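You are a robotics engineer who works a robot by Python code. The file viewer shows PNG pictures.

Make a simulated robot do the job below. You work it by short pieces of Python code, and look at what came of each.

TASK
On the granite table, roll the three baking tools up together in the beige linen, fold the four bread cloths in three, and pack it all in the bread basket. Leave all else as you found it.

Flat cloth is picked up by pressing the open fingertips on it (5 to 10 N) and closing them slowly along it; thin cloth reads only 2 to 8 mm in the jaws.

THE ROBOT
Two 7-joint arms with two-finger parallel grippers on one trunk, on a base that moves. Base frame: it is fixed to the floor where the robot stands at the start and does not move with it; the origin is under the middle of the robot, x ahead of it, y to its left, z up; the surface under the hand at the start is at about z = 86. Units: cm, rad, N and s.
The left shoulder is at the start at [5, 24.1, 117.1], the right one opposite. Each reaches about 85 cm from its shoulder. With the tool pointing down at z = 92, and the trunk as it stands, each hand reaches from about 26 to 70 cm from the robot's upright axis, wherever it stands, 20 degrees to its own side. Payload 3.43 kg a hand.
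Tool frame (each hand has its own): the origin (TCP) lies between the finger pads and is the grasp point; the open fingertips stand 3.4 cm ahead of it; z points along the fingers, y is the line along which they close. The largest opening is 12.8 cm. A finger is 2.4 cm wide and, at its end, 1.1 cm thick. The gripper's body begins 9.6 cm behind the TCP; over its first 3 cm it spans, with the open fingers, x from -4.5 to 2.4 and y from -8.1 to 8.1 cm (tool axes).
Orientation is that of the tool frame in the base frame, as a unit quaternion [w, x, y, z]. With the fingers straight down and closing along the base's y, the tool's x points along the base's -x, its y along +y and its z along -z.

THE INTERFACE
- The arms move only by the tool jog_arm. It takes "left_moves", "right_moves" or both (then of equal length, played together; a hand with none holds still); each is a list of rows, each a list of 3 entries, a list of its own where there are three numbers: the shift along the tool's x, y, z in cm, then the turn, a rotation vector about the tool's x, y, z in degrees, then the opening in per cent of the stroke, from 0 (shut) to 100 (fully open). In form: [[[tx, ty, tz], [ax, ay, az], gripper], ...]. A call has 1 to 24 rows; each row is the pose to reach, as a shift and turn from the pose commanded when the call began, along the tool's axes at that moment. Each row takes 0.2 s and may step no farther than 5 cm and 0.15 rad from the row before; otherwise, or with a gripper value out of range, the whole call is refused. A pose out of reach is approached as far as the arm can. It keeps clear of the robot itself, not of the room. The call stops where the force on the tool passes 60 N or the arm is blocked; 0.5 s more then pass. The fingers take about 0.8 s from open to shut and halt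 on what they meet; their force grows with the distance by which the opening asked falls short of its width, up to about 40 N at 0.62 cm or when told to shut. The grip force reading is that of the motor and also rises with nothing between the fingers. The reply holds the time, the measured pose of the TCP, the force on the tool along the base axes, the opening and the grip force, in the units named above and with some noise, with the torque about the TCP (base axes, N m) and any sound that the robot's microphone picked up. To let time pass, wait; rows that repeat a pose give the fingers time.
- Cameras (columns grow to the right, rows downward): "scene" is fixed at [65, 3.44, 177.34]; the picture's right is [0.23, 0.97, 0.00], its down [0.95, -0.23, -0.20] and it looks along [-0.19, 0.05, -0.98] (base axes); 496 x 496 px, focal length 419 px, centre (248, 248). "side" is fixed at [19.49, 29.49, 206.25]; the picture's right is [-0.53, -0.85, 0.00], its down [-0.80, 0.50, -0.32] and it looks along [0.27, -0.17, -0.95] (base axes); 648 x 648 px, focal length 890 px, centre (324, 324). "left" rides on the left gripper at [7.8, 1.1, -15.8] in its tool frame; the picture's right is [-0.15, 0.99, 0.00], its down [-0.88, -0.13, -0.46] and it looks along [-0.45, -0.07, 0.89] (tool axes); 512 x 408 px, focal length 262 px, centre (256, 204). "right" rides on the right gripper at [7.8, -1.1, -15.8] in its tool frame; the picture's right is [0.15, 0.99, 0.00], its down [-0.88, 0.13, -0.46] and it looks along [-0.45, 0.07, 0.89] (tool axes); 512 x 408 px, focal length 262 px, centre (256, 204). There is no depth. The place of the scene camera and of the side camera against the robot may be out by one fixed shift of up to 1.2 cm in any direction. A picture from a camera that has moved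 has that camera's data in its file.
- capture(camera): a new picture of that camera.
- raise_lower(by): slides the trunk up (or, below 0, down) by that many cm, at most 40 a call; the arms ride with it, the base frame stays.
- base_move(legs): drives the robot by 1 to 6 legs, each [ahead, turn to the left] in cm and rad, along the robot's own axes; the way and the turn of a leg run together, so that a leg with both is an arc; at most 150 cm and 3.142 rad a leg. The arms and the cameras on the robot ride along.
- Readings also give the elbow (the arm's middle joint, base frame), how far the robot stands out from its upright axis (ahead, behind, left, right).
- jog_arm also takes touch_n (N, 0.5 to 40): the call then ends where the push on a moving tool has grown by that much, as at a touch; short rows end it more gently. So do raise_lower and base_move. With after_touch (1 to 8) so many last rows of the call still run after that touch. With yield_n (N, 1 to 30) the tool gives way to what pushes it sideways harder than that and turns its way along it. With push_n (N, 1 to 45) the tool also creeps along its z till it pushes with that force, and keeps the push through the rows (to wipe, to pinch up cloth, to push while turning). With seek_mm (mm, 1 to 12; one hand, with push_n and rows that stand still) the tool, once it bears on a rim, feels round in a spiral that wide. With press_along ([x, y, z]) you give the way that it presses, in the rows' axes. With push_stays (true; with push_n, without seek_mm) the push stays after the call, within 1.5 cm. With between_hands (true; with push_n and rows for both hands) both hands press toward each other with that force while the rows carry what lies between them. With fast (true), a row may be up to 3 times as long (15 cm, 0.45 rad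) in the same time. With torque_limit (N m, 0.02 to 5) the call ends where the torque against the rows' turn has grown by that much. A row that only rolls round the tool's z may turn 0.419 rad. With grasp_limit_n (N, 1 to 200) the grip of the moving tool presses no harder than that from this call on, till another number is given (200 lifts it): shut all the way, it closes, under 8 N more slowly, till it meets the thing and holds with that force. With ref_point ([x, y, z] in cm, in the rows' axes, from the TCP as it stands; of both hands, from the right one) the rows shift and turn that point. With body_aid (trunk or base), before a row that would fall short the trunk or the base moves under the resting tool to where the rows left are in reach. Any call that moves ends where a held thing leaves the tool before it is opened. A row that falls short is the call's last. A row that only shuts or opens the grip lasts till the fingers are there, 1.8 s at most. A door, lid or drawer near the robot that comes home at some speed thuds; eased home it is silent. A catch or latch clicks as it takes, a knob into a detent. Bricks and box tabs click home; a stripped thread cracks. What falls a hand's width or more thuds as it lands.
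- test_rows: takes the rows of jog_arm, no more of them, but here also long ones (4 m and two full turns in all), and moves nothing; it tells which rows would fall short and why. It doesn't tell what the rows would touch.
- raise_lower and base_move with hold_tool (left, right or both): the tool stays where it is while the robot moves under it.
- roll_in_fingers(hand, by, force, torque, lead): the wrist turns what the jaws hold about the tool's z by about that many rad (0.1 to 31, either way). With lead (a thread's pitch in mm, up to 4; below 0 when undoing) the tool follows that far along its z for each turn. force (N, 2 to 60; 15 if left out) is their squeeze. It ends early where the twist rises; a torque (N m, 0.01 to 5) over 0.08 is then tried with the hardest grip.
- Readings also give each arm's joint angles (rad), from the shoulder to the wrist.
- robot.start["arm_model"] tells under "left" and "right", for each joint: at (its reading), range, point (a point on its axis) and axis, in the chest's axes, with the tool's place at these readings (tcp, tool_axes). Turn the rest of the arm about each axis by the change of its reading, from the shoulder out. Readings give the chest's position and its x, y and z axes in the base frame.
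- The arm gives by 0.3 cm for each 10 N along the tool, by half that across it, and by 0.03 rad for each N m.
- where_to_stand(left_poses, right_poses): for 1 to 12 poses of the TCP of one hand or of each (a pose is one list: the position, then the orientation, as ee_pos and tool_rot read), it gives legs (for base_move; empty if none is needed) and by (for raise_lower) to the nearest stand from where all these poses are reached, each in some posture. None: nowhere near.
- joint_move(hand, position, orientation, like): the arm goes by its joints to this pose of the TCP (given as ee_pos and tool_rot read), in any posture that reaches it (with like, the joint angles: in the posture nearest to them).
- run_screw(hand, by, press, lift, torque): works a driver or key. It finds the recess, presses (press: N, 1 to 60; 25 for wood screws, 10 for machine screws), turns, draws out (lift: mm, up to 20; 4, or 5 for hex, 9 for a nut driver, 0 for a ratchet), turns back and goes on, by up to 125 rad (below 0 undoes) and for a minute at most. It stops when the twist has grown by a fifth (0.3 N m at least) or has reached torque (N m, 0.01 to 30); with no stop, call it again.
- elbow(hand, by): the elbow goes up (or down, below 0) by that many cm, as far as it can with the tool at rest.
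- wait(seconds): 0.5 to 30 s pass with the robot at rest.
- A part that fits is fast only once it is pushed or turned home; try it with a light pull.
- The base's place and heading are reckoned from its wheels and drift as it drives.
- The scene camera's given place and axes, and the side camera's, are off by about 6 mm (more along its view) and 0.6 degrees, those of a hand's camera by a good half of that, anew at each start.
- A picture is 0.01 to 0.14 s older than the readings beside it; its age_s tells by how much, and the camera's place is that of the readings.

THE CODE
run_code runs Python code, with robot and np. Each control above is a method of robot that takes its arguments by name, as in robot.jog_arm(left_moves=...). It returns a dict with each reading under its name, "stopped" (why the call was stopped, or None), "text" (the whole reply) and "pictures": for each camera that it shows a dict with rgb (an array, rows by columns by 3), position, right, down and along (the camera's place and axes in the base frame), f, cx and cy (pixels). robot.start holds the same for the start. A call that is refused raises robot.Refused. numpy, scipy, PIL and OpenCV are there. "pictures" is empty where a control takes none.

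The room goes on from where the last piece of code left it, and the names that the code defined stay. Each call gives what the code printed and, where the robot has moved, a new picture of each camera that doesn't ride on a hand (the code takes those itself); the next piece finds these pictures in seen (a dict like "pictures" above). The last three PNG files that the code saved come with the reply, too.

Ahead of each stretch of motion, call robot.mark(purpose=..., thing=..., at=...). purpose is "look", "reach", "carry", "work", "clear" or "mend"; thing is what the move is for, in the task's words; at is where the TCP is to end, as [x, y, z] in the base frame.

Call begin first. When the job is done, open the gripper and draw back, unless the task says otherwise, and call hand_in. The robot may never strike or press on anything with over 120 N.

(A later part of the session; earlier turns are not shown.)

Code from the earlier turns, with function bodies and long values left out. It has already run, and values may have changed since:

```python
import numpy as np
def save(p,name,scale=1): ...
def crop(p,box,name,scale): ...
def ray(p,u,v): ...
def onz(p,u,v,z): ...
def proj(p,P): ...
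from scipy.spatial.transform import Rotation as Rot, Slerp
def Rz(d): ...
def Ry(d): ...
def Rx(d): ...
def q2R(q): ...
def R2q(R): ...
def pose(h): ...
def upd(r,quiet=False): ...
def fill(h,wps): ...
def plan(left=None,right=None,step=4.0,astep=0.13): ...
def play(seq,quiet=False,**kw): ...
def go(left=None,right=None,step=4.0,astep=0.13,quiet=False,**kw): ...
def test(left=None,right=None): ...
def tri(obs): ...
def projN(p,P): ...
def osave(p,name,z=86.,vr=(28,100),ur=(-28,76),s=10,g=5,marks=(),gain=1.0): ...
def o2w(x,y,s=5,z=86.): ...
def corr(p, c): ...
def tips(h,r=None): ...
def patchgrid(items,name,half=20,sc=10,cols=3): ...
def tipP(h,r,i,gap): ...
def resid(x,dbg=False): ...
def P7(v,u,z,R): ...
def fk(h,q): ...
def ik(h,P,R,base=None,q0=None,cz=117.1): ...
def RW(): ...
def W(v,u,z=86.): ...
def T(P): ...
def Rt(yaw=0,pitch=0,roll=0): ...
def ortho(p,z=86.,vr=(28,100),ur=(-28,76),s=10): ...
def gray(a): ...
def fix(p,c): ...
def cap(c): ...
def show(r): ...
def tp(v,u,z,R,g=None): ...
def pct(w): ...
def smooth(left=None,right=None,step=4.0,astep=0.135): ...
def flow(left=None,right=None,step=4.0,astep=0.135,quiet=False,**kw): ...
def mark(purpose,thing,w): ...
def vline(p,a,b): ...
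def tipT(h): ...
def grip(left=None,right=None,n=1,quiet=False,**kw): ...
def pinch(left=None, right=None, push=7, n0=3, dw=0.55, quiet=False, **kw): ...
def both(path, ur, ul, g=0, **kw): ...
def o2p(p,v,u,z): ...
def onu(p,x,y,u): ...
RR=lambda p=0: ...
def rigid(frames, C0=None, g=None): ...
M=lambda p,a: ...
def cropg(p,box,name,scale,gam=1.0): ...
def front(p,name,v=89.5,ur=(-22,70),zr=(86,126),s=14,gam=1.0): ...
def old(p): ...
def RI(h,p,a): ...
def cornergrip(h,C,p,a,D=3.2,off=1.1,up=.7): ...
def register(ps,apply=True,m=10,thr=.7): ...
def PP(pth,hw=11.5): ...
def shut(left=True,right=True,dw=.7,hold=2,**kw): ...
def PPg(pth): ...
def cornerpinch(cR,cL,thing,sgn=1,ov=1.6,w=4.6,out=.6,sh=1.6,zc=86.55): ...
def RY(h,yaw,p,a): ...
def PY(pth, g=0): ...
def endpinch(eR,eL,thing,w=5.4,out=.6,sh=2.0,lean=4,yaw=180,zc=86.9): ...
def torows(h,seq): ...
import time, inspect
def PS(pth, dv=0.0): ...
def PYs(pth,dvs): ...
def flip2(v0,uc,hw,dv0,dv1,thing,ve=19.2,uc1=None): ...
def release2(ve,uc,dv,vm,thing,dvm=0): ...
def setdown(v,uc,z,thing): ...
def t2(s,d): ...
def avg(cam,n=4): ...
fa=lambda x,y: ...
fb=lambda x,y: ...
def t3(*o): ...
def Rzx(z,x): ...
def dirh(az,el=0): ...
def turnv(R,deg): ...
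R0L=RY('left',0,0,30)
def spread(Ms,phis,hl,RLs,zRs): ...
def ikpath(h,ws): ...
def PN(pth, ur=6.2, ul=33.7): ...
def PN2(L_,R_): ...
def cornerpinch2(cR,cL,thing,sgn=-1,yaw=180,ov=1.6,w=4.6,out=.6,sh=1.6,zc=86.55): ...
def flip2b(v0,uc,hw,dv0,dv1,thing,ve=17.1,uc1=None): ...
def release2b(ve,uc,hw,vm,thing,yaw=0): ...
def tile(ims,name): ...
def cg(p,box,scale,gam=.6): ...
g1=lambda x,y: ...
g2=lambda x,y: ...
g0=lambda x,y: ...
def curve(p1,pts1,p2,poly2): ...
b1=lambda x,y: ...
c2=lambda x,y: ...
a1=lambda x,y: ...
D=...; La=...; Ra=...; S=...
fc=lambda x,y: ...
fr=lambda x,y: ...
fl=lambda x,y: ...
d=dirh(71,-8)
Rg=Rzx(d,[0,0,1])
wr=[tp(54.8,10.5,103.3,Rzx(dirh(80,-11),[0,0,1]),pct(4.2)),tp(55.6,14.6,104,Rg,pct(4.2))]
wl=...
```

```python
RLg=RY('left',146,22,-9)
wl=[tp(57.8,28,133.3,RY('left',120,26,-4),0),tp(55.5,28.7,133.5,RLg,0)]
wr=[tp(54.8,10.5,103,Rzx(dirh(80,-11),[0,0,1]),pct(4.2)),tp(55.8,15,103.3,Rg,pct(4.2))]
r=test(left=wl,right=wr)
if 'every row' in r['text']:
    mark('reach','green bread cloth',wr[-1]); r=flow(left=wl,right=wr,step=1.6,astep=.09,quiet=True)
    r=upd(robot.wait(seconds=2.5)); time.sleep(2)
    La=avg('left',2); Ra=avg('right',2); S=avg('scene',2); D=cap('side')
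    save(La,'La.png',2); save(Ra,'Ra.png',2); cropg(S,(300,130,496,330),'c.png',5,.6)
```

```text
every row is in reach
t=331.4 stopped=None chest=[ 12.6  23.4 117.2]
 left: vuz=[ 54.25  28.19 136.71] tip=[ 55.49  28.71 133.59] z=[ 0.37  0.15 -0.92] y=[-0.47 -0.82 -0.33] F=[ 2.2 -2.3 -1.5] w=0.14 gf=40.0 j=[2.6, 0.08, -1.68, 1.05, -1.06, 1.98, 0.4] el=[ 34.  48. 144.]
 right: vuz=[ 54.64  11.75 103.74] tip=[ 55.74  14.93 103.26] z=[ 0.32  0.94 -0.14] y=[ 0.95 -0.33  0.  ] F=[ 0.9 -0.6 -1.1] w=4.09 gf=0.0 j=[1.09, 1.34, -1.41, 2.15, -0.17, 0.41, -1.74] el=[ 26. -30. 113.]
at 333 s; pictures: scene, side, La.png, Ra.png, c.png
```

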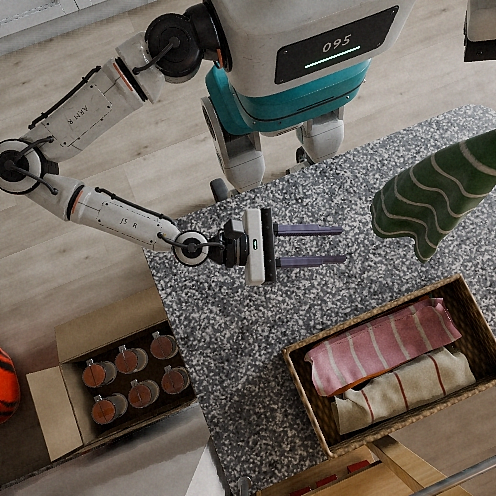

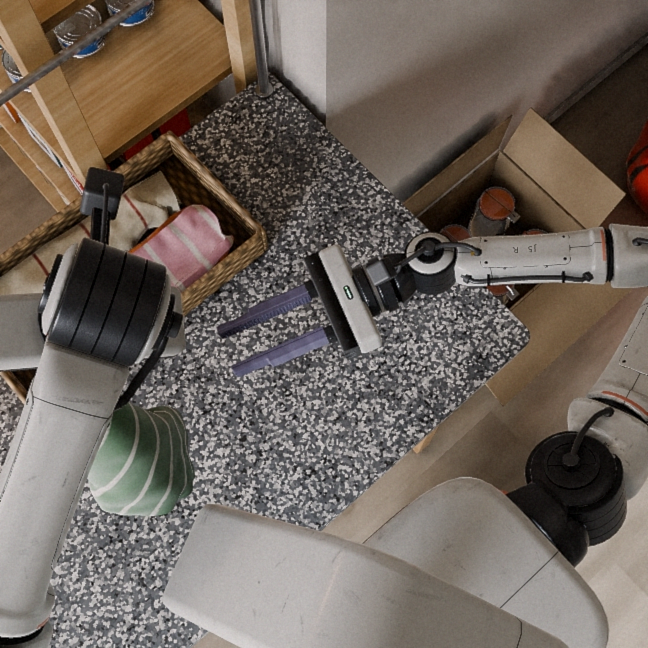

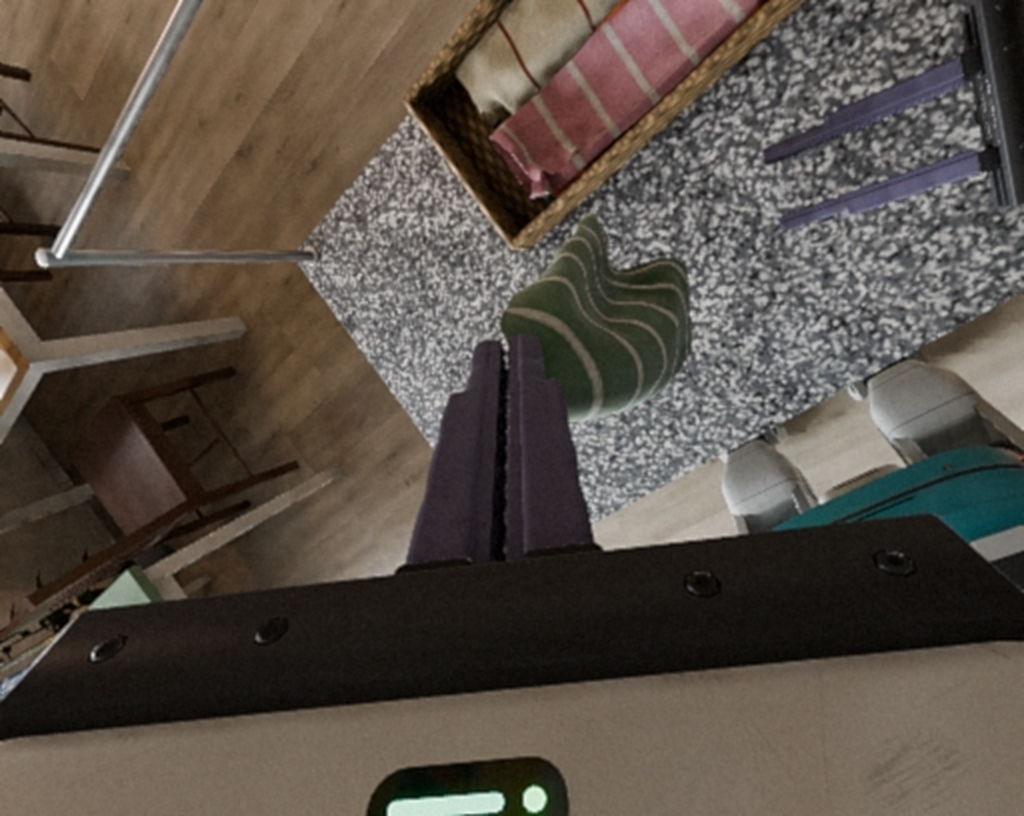

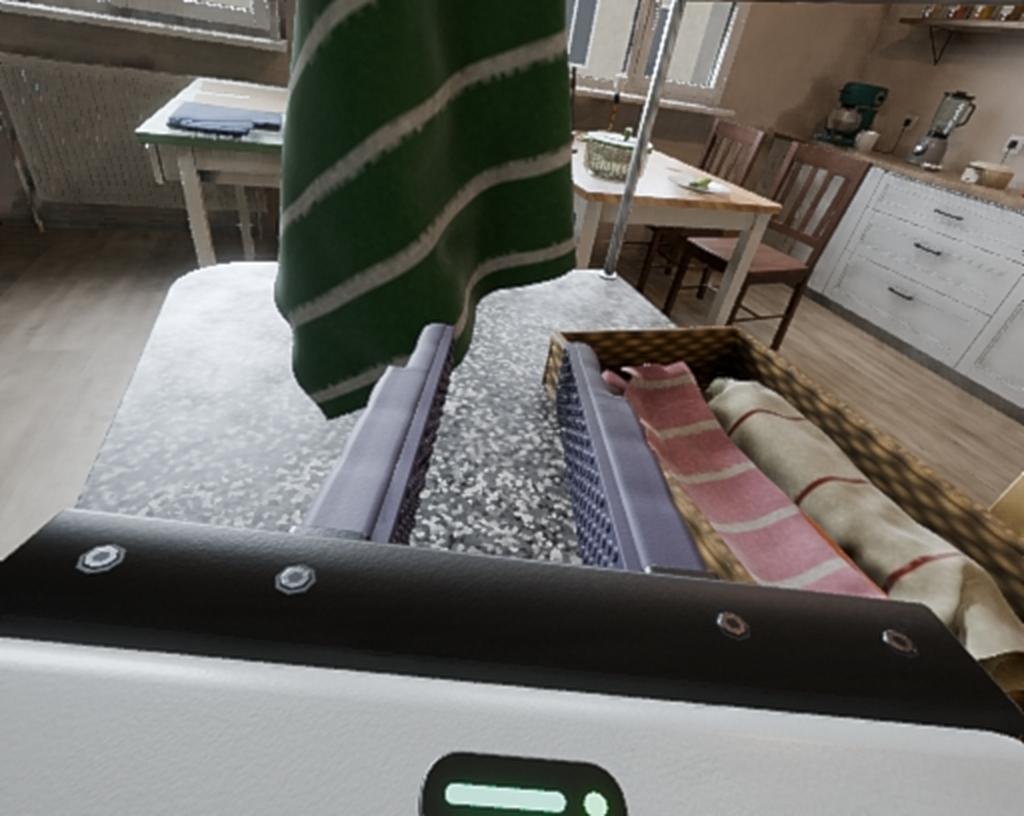

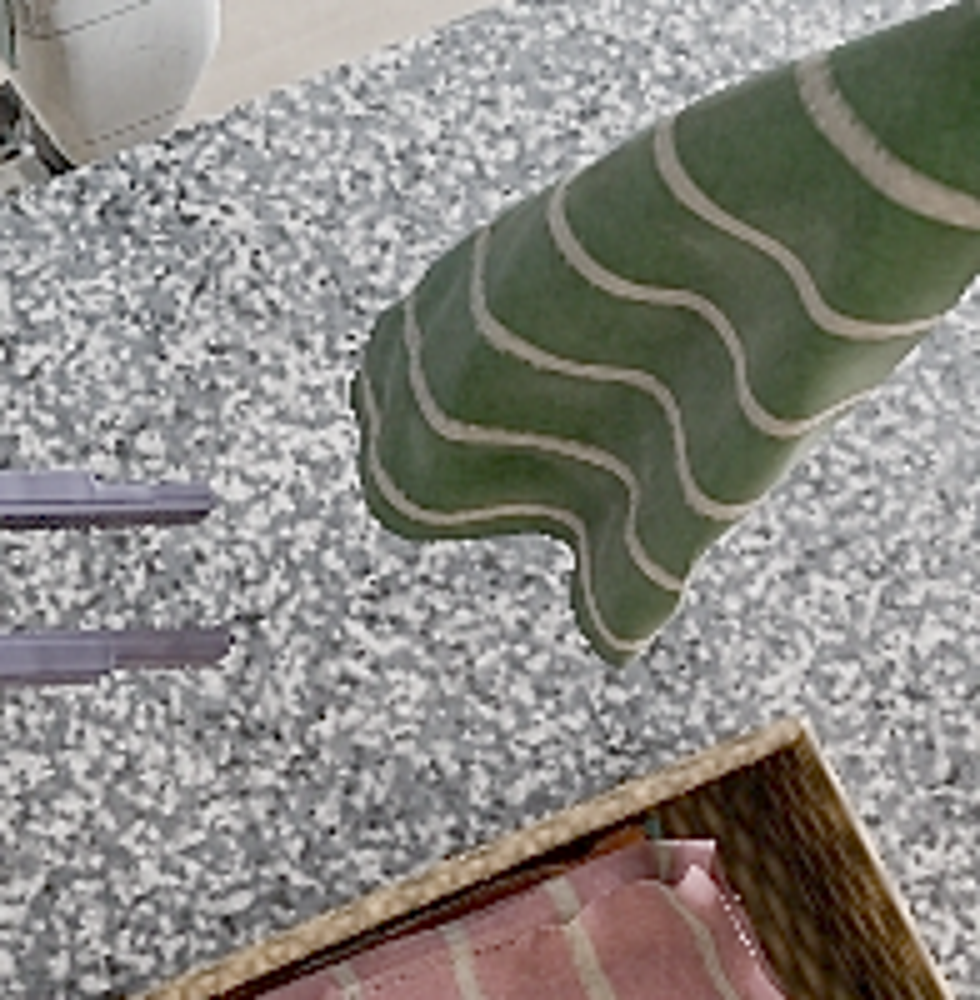

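```python
fc=lambda x,y:(S,300+x/5,130+y/5); fr=lambda x,y:(Ra,x/2,y/2); fl=lambda x,y:(La,x/2,y/2)
print('far lobe',t3(fr(573,268),fc(620,665),fl(590,216)))
print('near lobe',t3(fr(330,418),fc(355,400)))
cg(La,(240,95,360,220),8,.6).save('a.png'); cg(D,(60,380,220,540),6,.7).save('b.png')
for pos in [(57,29,133),(56,29,132)]:
    wl=[tp(*pos,turnv(RLg,-a),0) for a in (45,90,135)]; r=test(left=wl); ikpath('left',wl)
```

```text
far lobe (array([ 64.1,  27.3, 102.3]), [[0.5, 0.3], [-0.6, -0.8], [-0.6, -0.2]])
near lobe (array([49.4, 27. , 91.9]), [[3.1, 0.7], [-0.4, -1.8]])
every row is in reach
[2.47, 0.33, -1.49, 1.24, -1.09, 1.82, -0.28] 0.0
[2.3, 0.36, -1.31, 1.09, -1.01, 1.88, -1.09] 0.0
[2.54, 0.07, -2.37, 0.6, -0.05, 2.0, -2.32] 0.4
every row is in reach
[2.46, 0.36, -1.48, 1.32, -1.08, 1.8, -0.24] 0.0
[2.28, 0.4, -1.3, 1.18, -1.0, 1.86, -1.04] 0.0
[2.42, 0.2, -1.85, 0.71, -0.48, 2.0, -2.11] 0.02
at 333 s; pictures: scene, side, a.png, b.png
```

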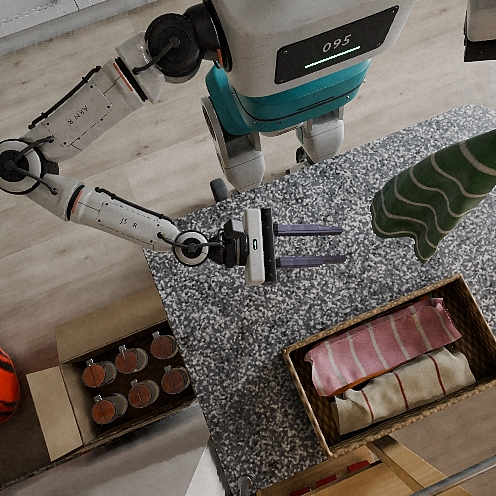

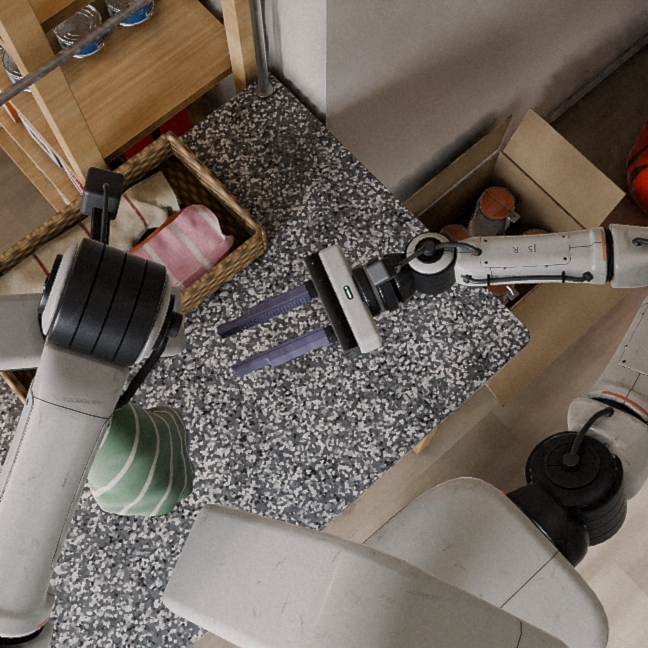

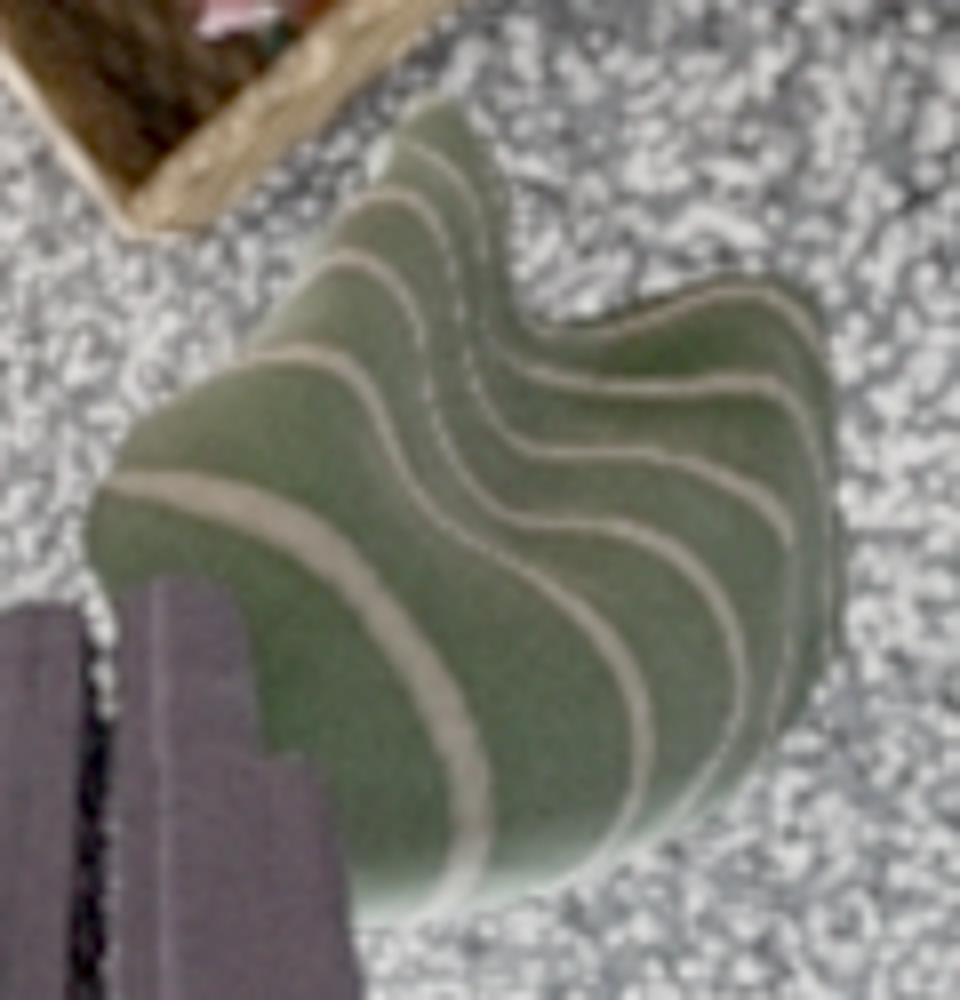

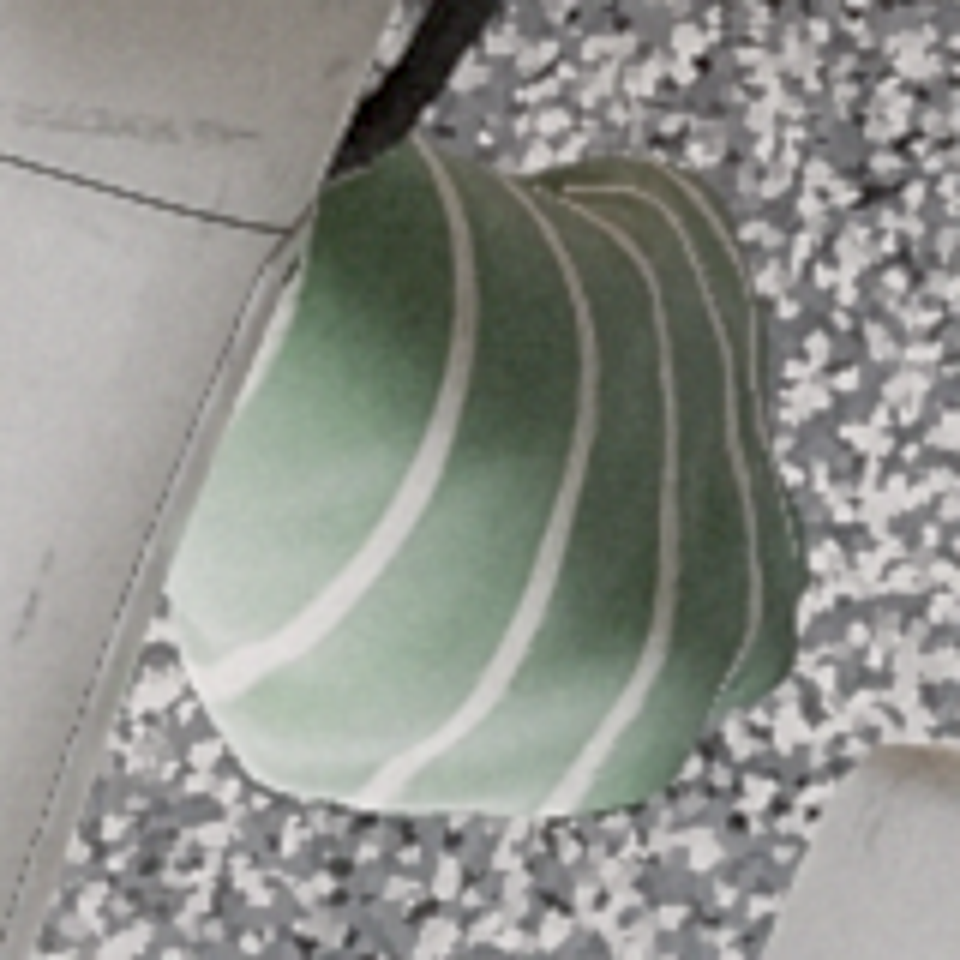

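```python
RLh=RY('left',5,-5,21)
wl=[tp(56.3,29,133.3,turnv(RLg,-45),0),tp(57.3,29.3,133,turnv(RLg,-92),0),tp(58,29.5,132.6,RLh,0)]
r=test(left=wl); ikpath('left',wl); print(np.round(-RLh[2],2),np.round(-RLg[2],2))
if 'every row' in r['text']:
    mark('mend','green bread cloth',wl[-1]); r=flow(left=wl,step=1.6,astep=.11,quiet=True)
    r=upd(robot.wait(seconds=2.5)); time.sleep(2)
    La=avg('left',2); Ra=avg('right',2); S=avg('scene',2); D=avg('side',2)
    save(La,'La.png',2); save(Ra,'Ra.png',2); cropg(S,(300,130,496,330),'c.png',5,.6)
```

```text
every row is in reach
[2.48, 0.33, -1.48, 1.25, -1.08, 1.83, -0.27] 0.0
[2.29, 0.36, -1.31, 1.06, -1.01, 1.89, -1.14] 0.0
[2.44, 0.15, -1.91, 0.62, -0.49, 2.0, -2.31] 0.03
[-0.12  0.35  0.93] [-0.23  0.33  0.92]
t=340.3 stopped=None chest=[ 12.6  23.4 117. ]
 left: vuz=[ 58.26  30.72 135.72] tip=[ 57.98  29.52 132.55] z=[-0.08 -0.35 -0.93] y=[-0.12  0.93 -0.34] F=[0.4 0.2 0. ] w=0.14 gf=40.2 j=[2.41, 0.15, -1.84, 0.61, -0.56, 2.02, -2.3] el=[ 39.  50. 140.]
 right: vuz=[ 54.65  11.81 103.78] tip=[ 55.75  14.99 103.3 ] z=[ 0.32  0.94 -0.14] y=[ 0.95 -0.33  0.  ] F=[ 0.8  0.1 -1.5] w=4.09 gf=0.1 j=[1.1, 1.34, -1.41, 2.15, -0.17, 0.41, -1.73] el=[ 26. -30. 113.]
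at 341 s; pictures: scene, side, La.png, Ra.png, c.png
```

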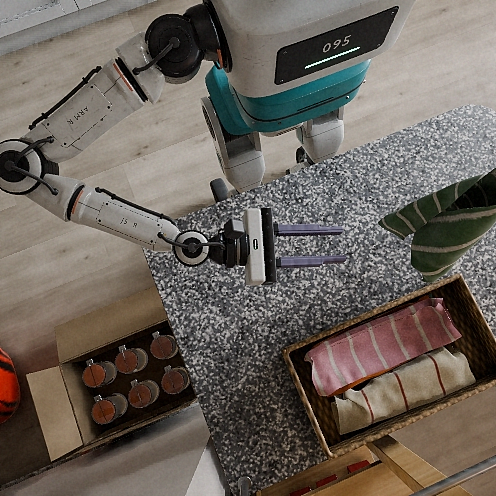

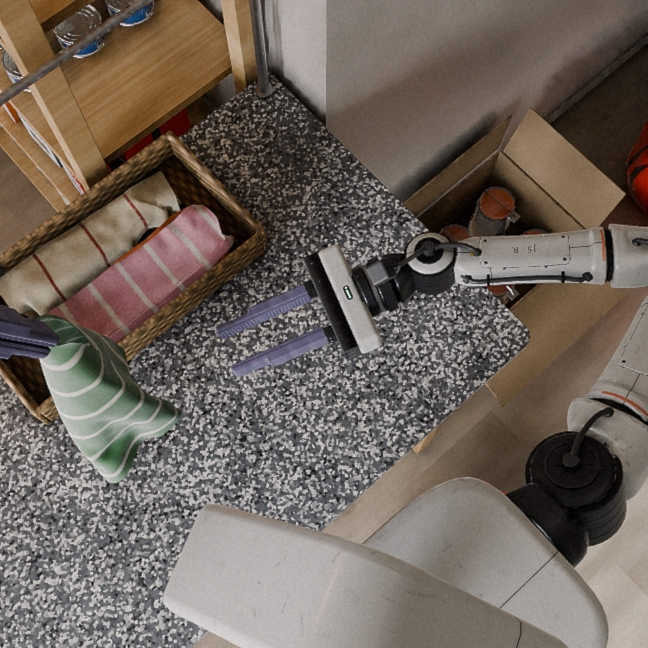

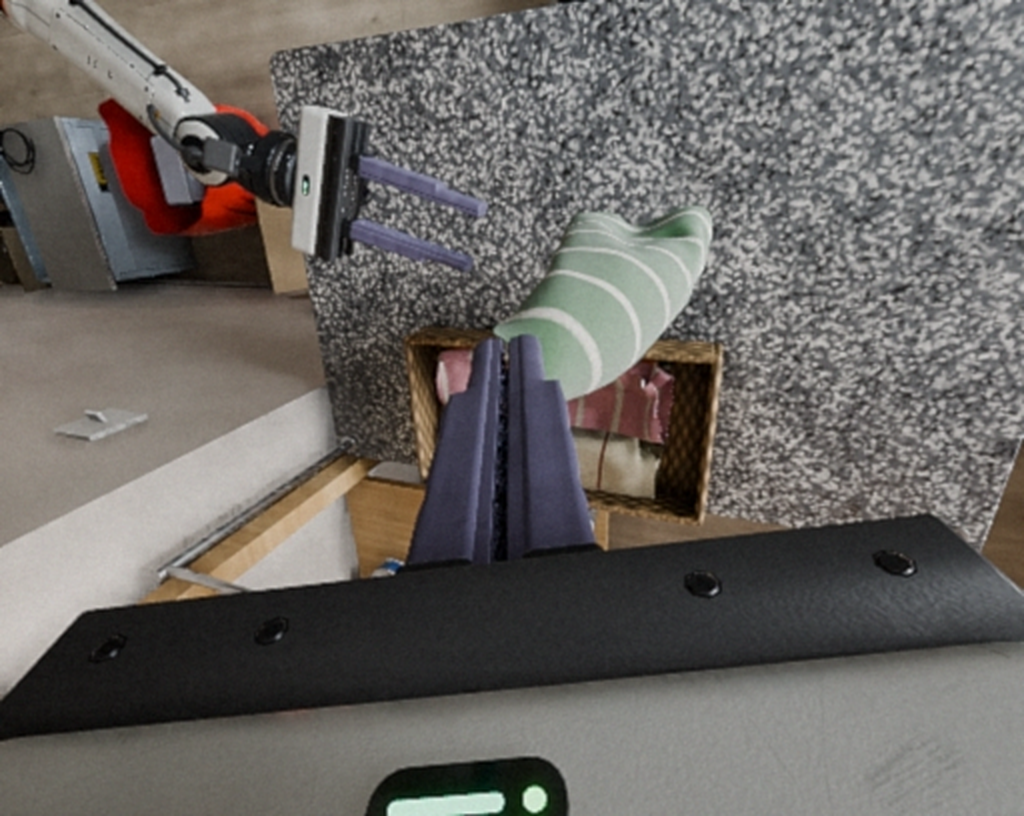

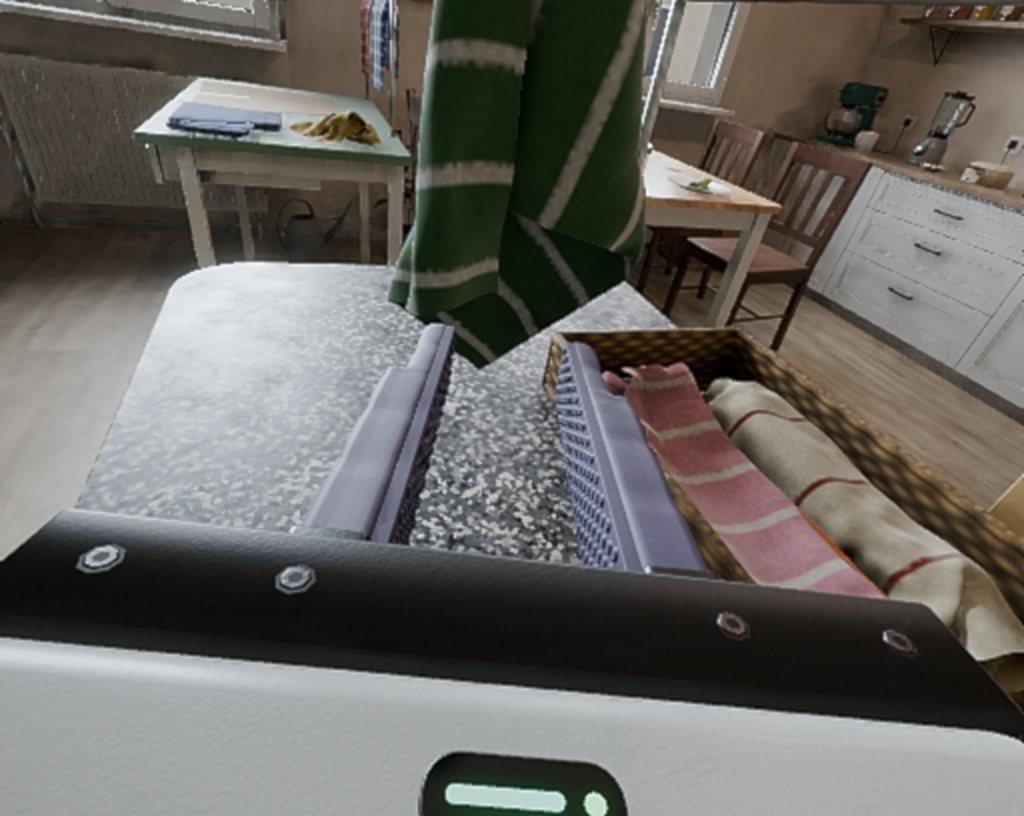

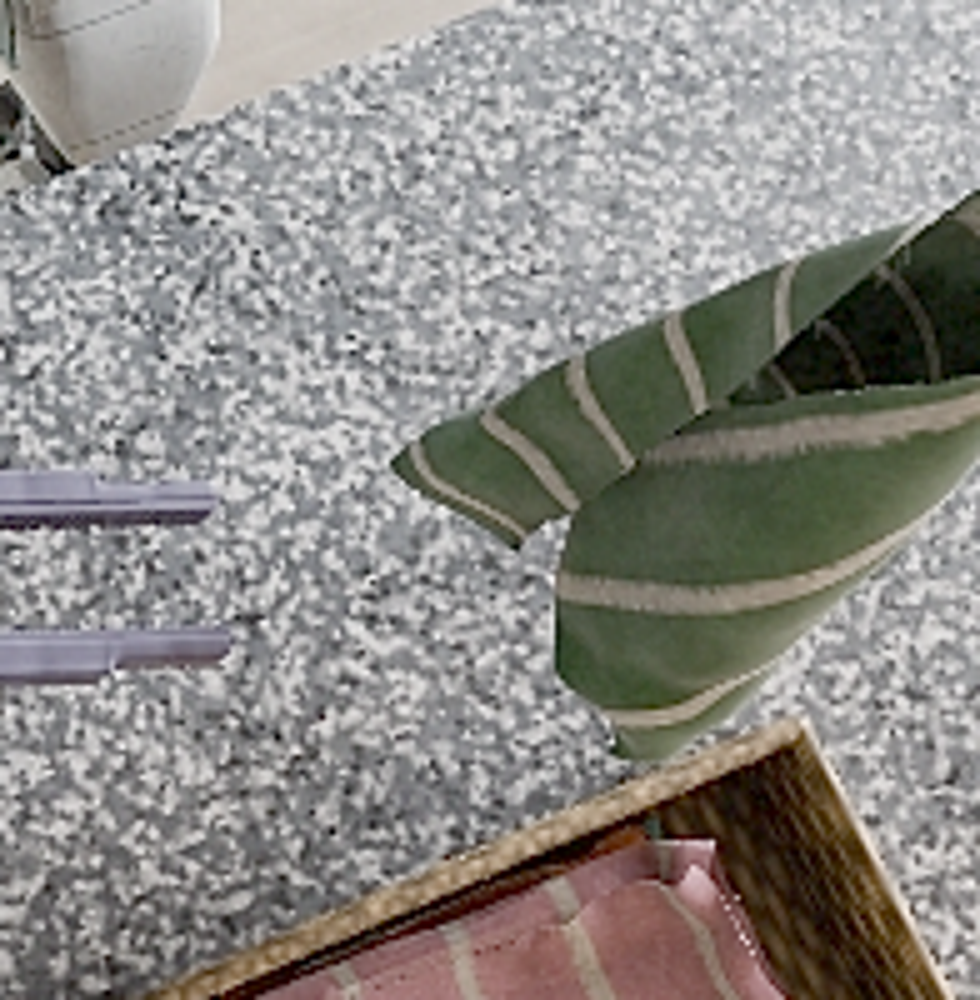

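```python
fc=lambda x,y:(S,300+x/5,130+y/5); fr=lambda x,y:(Ra,x/2,y/2); fl=lambda x,y:(La,x/2,y/2)
print('C2',t3(fr(497,290),fc(517,548)))
print('stripe1 end',t3(fr(499,266),fc(523,533)))
print('stripe2 end',t3(fr(513,175),fc(573,507)))
print('stripe3 end',t3(fr(524,60),fc(632,468)))
print('lobe hem',t3(fr(420,318),fc(390,465)))
print('C1 flap stripe2 end',t3(fr(545,225),fc(557,585)))
print('C1 flap stripe3 end',t3(fr(612,250),fc(605,718)))
cg(Ra,(185,60,335,195),7,.55).save('a.png'); cg(D,(20,300,200,500),5,.8).save('b.png')
```

```text
C2 (array([ 58.9,  26.2, 101.4]), [[0.1, 0.1], [0.0, -0.1]])
stripe1 end (array([ 58.6,  26. , 103. ]), [[-0.4, -0.2], [-0.0, 0.3]])
stripe2 end (array([ 58.8,  25.8, 107.9]), [[0.3, 0.2], [0.0, -0.2]])
stripe3 end (array([ 58.7,  25.9, 112.8]), [[1.3, 0.7], [-0.0, -0.8]])
lobe hem (array([ 54. ,  23.5, 100.9]), [[1.4, 0.5], [-0.1, -0.8]])
C1 flap stripe2 end (array([ 60.8,  25.2, 105.6]), [[1.0, 0.5], [0.1, -0.7]])
C1 flap stripe3 end (array([ 65.6,  25.3, 104.2]), [[2.1, 1.1], [0.4, -1.5]])
at 341 s; pictures: a.png, b.png
```

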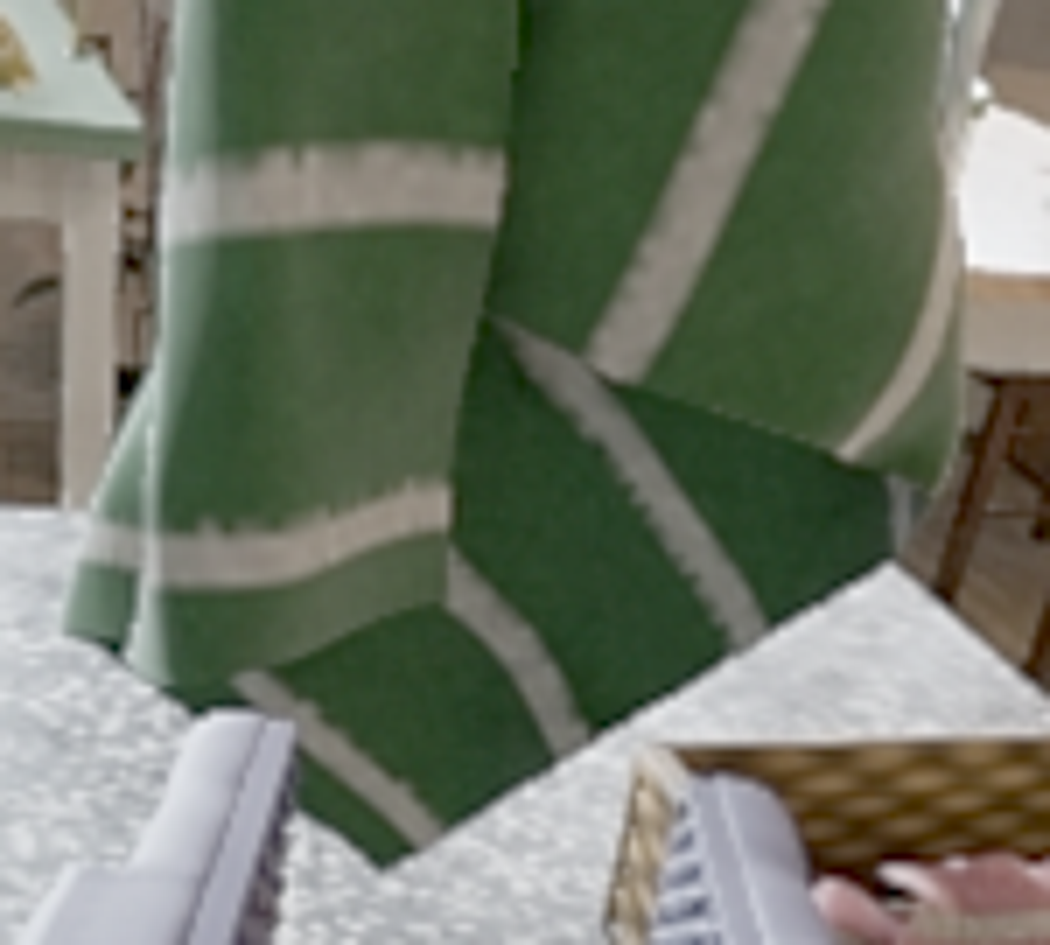

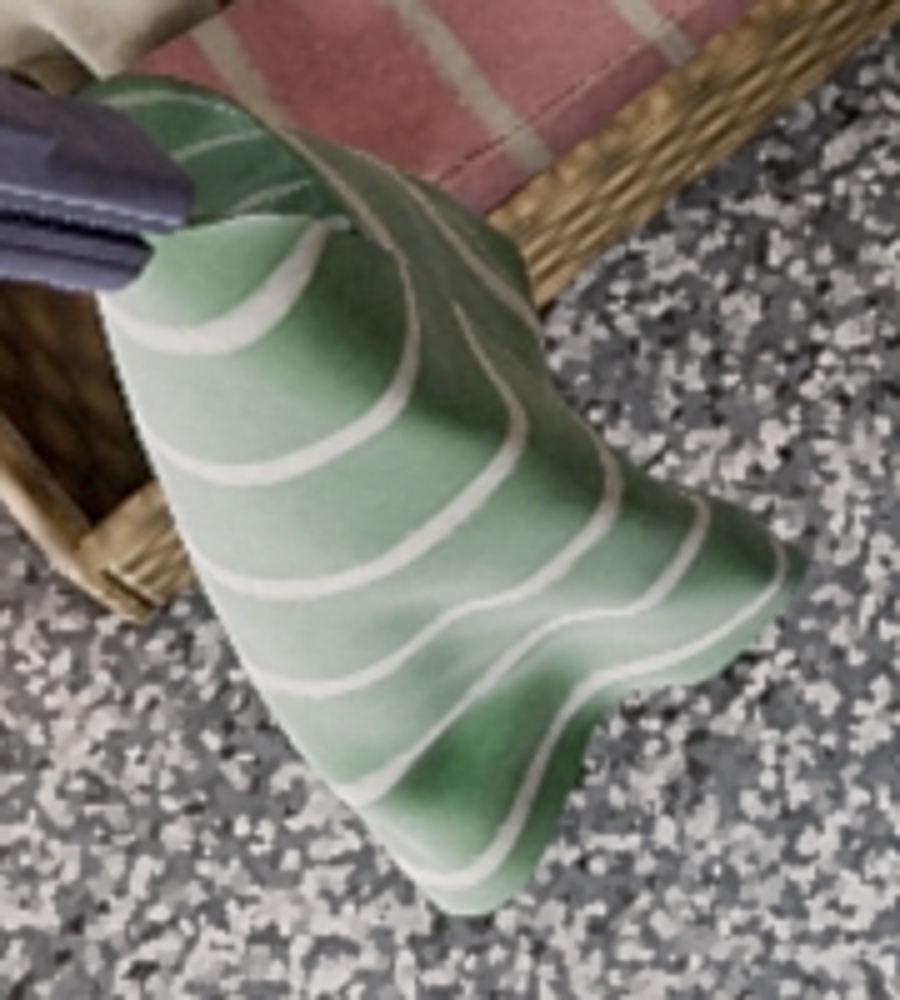

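```python
for az,pos,rot in [(145,(50,29,130.5),-15),(140,(49,27,130.5),-20),(140,(48,25,130),-20)]:
    RLi=turnv(RLh,rot); off=Rot.from_euler('z',rot,degrees=True).apply([.9,-3.3,-31.15]); C=np.array(pos)+off
    d=dirh(az,-3); o=dirh(az-90); Rg=Rzx(d,[0,0,1]); tg=C+3*d-1.0*o+[0,0,.8]
    wl=[tp(*((np.array(pos)+[58,29.5,132.5])/2),turnv(RLh,rot/2),0)]+[tp(*pos,RLi,0)]*3
    wr=[tp(57,13,101.5,Rzx(dirh(105,-6),[0,0,1]),pct(4.2)),tp(*(tg-10*d),Rg,pct(4.2)),tp(*(tg-5*d),Rg,pct(4.2)),tp(*tg,Rg,pct(4.2))]
    print(az,pos,np.round(tg,1)); r=test(left=wl,right=wr); ikpath('left',wl[1:2]); ikpath('right',wr)
```

```text
145 (50, 29, 130.5) [ 47.   26.5 100. ]
right hand would fall short: row 2 (row 2: joint 6 at its end (1 is at the shoulder); short by 1.8 cm and 0.14 rad; another posture of the arm reaches the last pose; with body_aid the robot looks for a place from which the rows are in reach)
[2.47, 0.35, -1.75, 1.09, -0.48, 1.9, -2.3] 0.0
[1.23, 0.92, -1.46, 1.38, -0.24, 1.36, -1.75] 0.0
[1.44, 0.2, -1.94, 0.62, -0.0, 2.0, -1.99] 2.03
[1.43, 0.18, -1.94, 0.73, -0.0, 1.94, -1.99] 0.0
[1.46, 0.25, -1.95, 1.03, -0.01, 1.73, -1.99] 0.0
140 (49, 27, 130.5) [ 45.8  24.8 100. ]
every row is in reach
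[2.46, 0.3, -1.73, 1.07, -0.46, 1.91, -2.34] 0.0
[1.23, 0.92, -1.46, 1.38, -0.24, 1.36, -1.75] 0.0
[1.35, 0.32, -1.7, 0.72, -0.18, 2.0, -1.91] 0.02
[1.35, 0.41, -1.7, 1.02, -0.18, 1.78, -1.88] 0.0
[1.34, 0.44, -1.71, 1.24, -0.19, 1.6, -1.86] 0.0
140 (48, 25, 130) [44.8 22.8 99.5]
every row is in reach
[2.47, 0.27, -1.72, 1.1, -0.45, 1.87, -2.3] 0.0
[1.23, 0.92, -1.46, 1.38, -0.24, 1.36, -1.75] 0.0
[1.28, 0.4, -1.54, 0.81, -0.31, 2.0, -1.86] 0.0
[1.26, 0.48, -1.54, 1.09, -0.31, 1.79, -1.82] 0.0
[1.23, 0.52, -1.55, 1.3, -0.31, 1.62, -1.79] 0.0
at 341 s; pictures: scene, side
```

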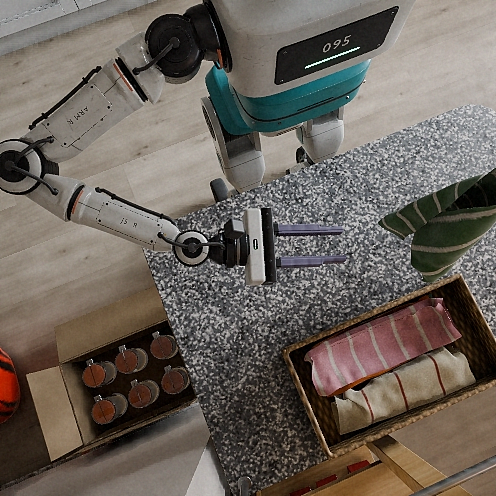

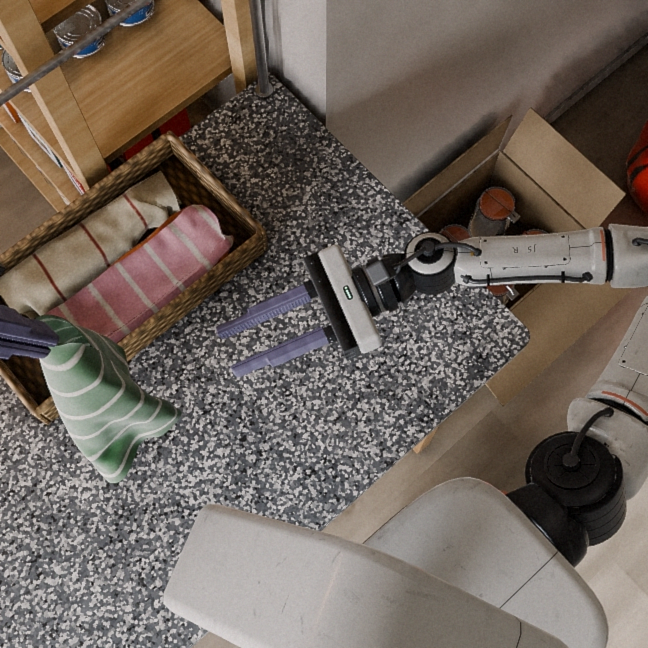

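```python
for az,pos,rot in [(132,(49,27,130),-40),(132,(48,27,129.5),-35)]:
    RLi=turnv(RLh,rot); off=Rot.from_euler('z',rot,degrees=True).apply([.9,-3.3,-31.15]); C=np.array(pos)+off
    d=dirh(az,-3); o=dirh(az-90); Rg=Rzx(d,[0,0,1]); tg=C+3*d-1.0*o+[0,0,.8]
    wl=[tp(*((np.array(pos)+[58,29.5,132.5])/2),turnv(RLh,rot/2),0)]+[tp(*pos,RLi,0)]*3
    wr=[tp(55,13,101,Rzx(dirh(102,-6),[0,0,1]),pct(4.2)),tp(*(tg-11*d),Rg,pct(4.2)),tp(*(tg-5*d),Rg,pct(4.2)),tp(*tg,Rg,pct(4.2))]
    print(az,pos,np.round(tg,1)); r=test(left=wl,right=wr); ikpath('left',wl[1:2]); ikpath('right',wr)
```

```text
132 (49, 27, 130) [44.8 25.5 99.5]
every row is in reach
[2.58, 0.13, -2.12, 0.92, -0.17, 2.0, -2.89] 0.02
[1.19, 1.02, -1.45, 1.53, -0.23, 1.24, -1.76] 0.0
[1.25, 0.54, -1.51, 1.04, -0.29, 1.78, -1.81] 0.0
[1.22, 0.58, -1.51, 1.29, -0.3, 1.57, -1.78] 0.0
[1.2, 0.58, -1.52, 1.44, -0.32, 1.41, -1.76] 0.0
132 (48, 27, 129.5) [44.1 25.3 99. ]
every row is in reach
[2.41, 0.26, -1.67, 1.04, -0.48, 1.99, -2.55] 0.0
[1.19, 1.02, -1.45, 1.53, -0.23, 1.24, -1.76] 0.0
[1.24, 0.57, -1.51, 1.08, -0.29, 1.76, -1.82] 0.0
[1.21, 0.6, -1.52, 1.32, -0.3, 1.56, -1.79] 0.0
[1.19, 0.59, -1.53, 1.47, -0.32, 1.4, -1.77] 0.0
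at 341 s; pictures: scene, side
```

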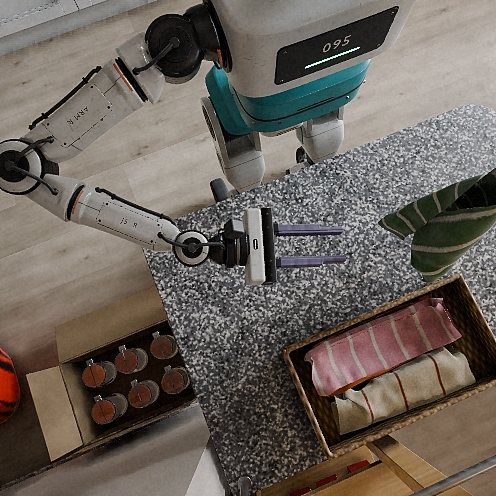

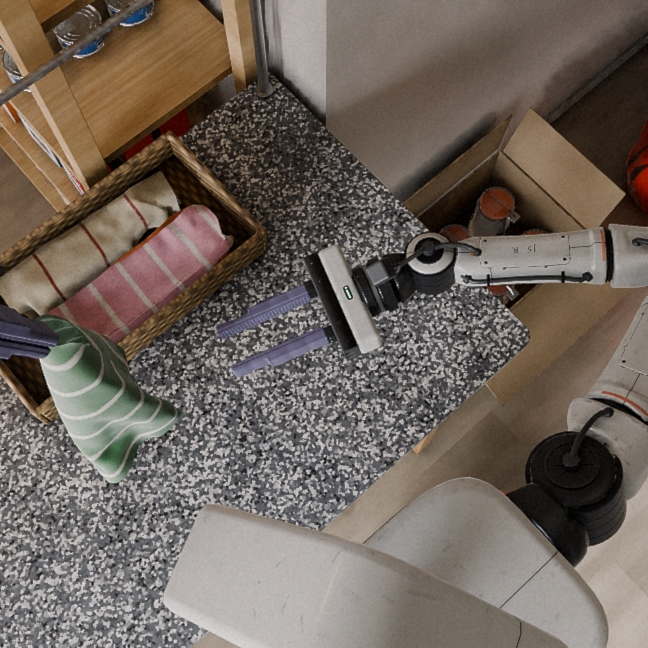

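```python
az,pos,rot=134,(48.5,27,130),-35
RLi=turnv(RLh,rot); off=Rot.from_euler('z',rot,degrees=True).apply([.9,-3.3,-31.15]); C=np.array(pos)+off
d=dirh(az,0); o=dirh(az-90); Rg=Rzx(d,[0,0,1]); tg=C+3*d-1.0*o+[0,0,.6]
wl=[tp(*((np.array(pos)+[58,29.5,132.5])/2),turnv(RLh,rot/2),0),tp(*pos,RLi,0)]
wr=[tp(55,13,100.5,Rzx(dirh(102,-4),[0,0,1]),pct(4.2)),tp(*(tg-13*d),Rg,pct(4.2))]
r=test(left=wl,right=wr)
if 'every row' in r['text']:
    mark('reach','green bread cloth',tp(*tg,Rg)); r=flow(left=wl,right=wr,step=1.3,astep=.10,quiet=True)
    r=upd(robot.wait(seconds=2.5)); time.sleep(2)
    La=avg('left',2); Ra=avg('right',2); S=avg('scene',2); D=avg('side',2)
    save(La,'La.png',2); save(Ra,'Ra.png',2); cropg(S,(290,90,486,290),'c.png',5,.6); print(C,tg)
```

```text
every row is in reach
t=346.5 stopped=None chest=[ 12.6  23.4 117.1]
 left: vuz=[ 49.43  27.84 133.21] tip=[ 48.5   26.98 130.05] z=[-0.27 -0.25 -0.93] y=[ 0.43  0.83 -0.35] F=[ 1.4 -0.6  1.4] w=0.14 gf=40.6 j=[2.41, 0.24, -1.69, 0.99, -0.47, 2.0, -2.57] el=[ 38.  53. 140.]
 right: vuz=[55.97 13.45 99.49] tip=[53.61 15.89 99.51] z=[-0.7   0.72  0.  ] y=[ 0.72  0.7  -0.  ] F=[ 1.5  0.4 -4.3] w=4.09 gf=0.1 j=[1.22, 0.44, -1.48, 0.8, -0.3, 1.96, -1.85] el=[ 45. -12. 107.]
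[47.3444346  23.78057946 98.85      ] [44.54111969 25.24394049 99.45      ]
at 347 s; pictures: scene, side, La.png, Ra.png, c.png
```

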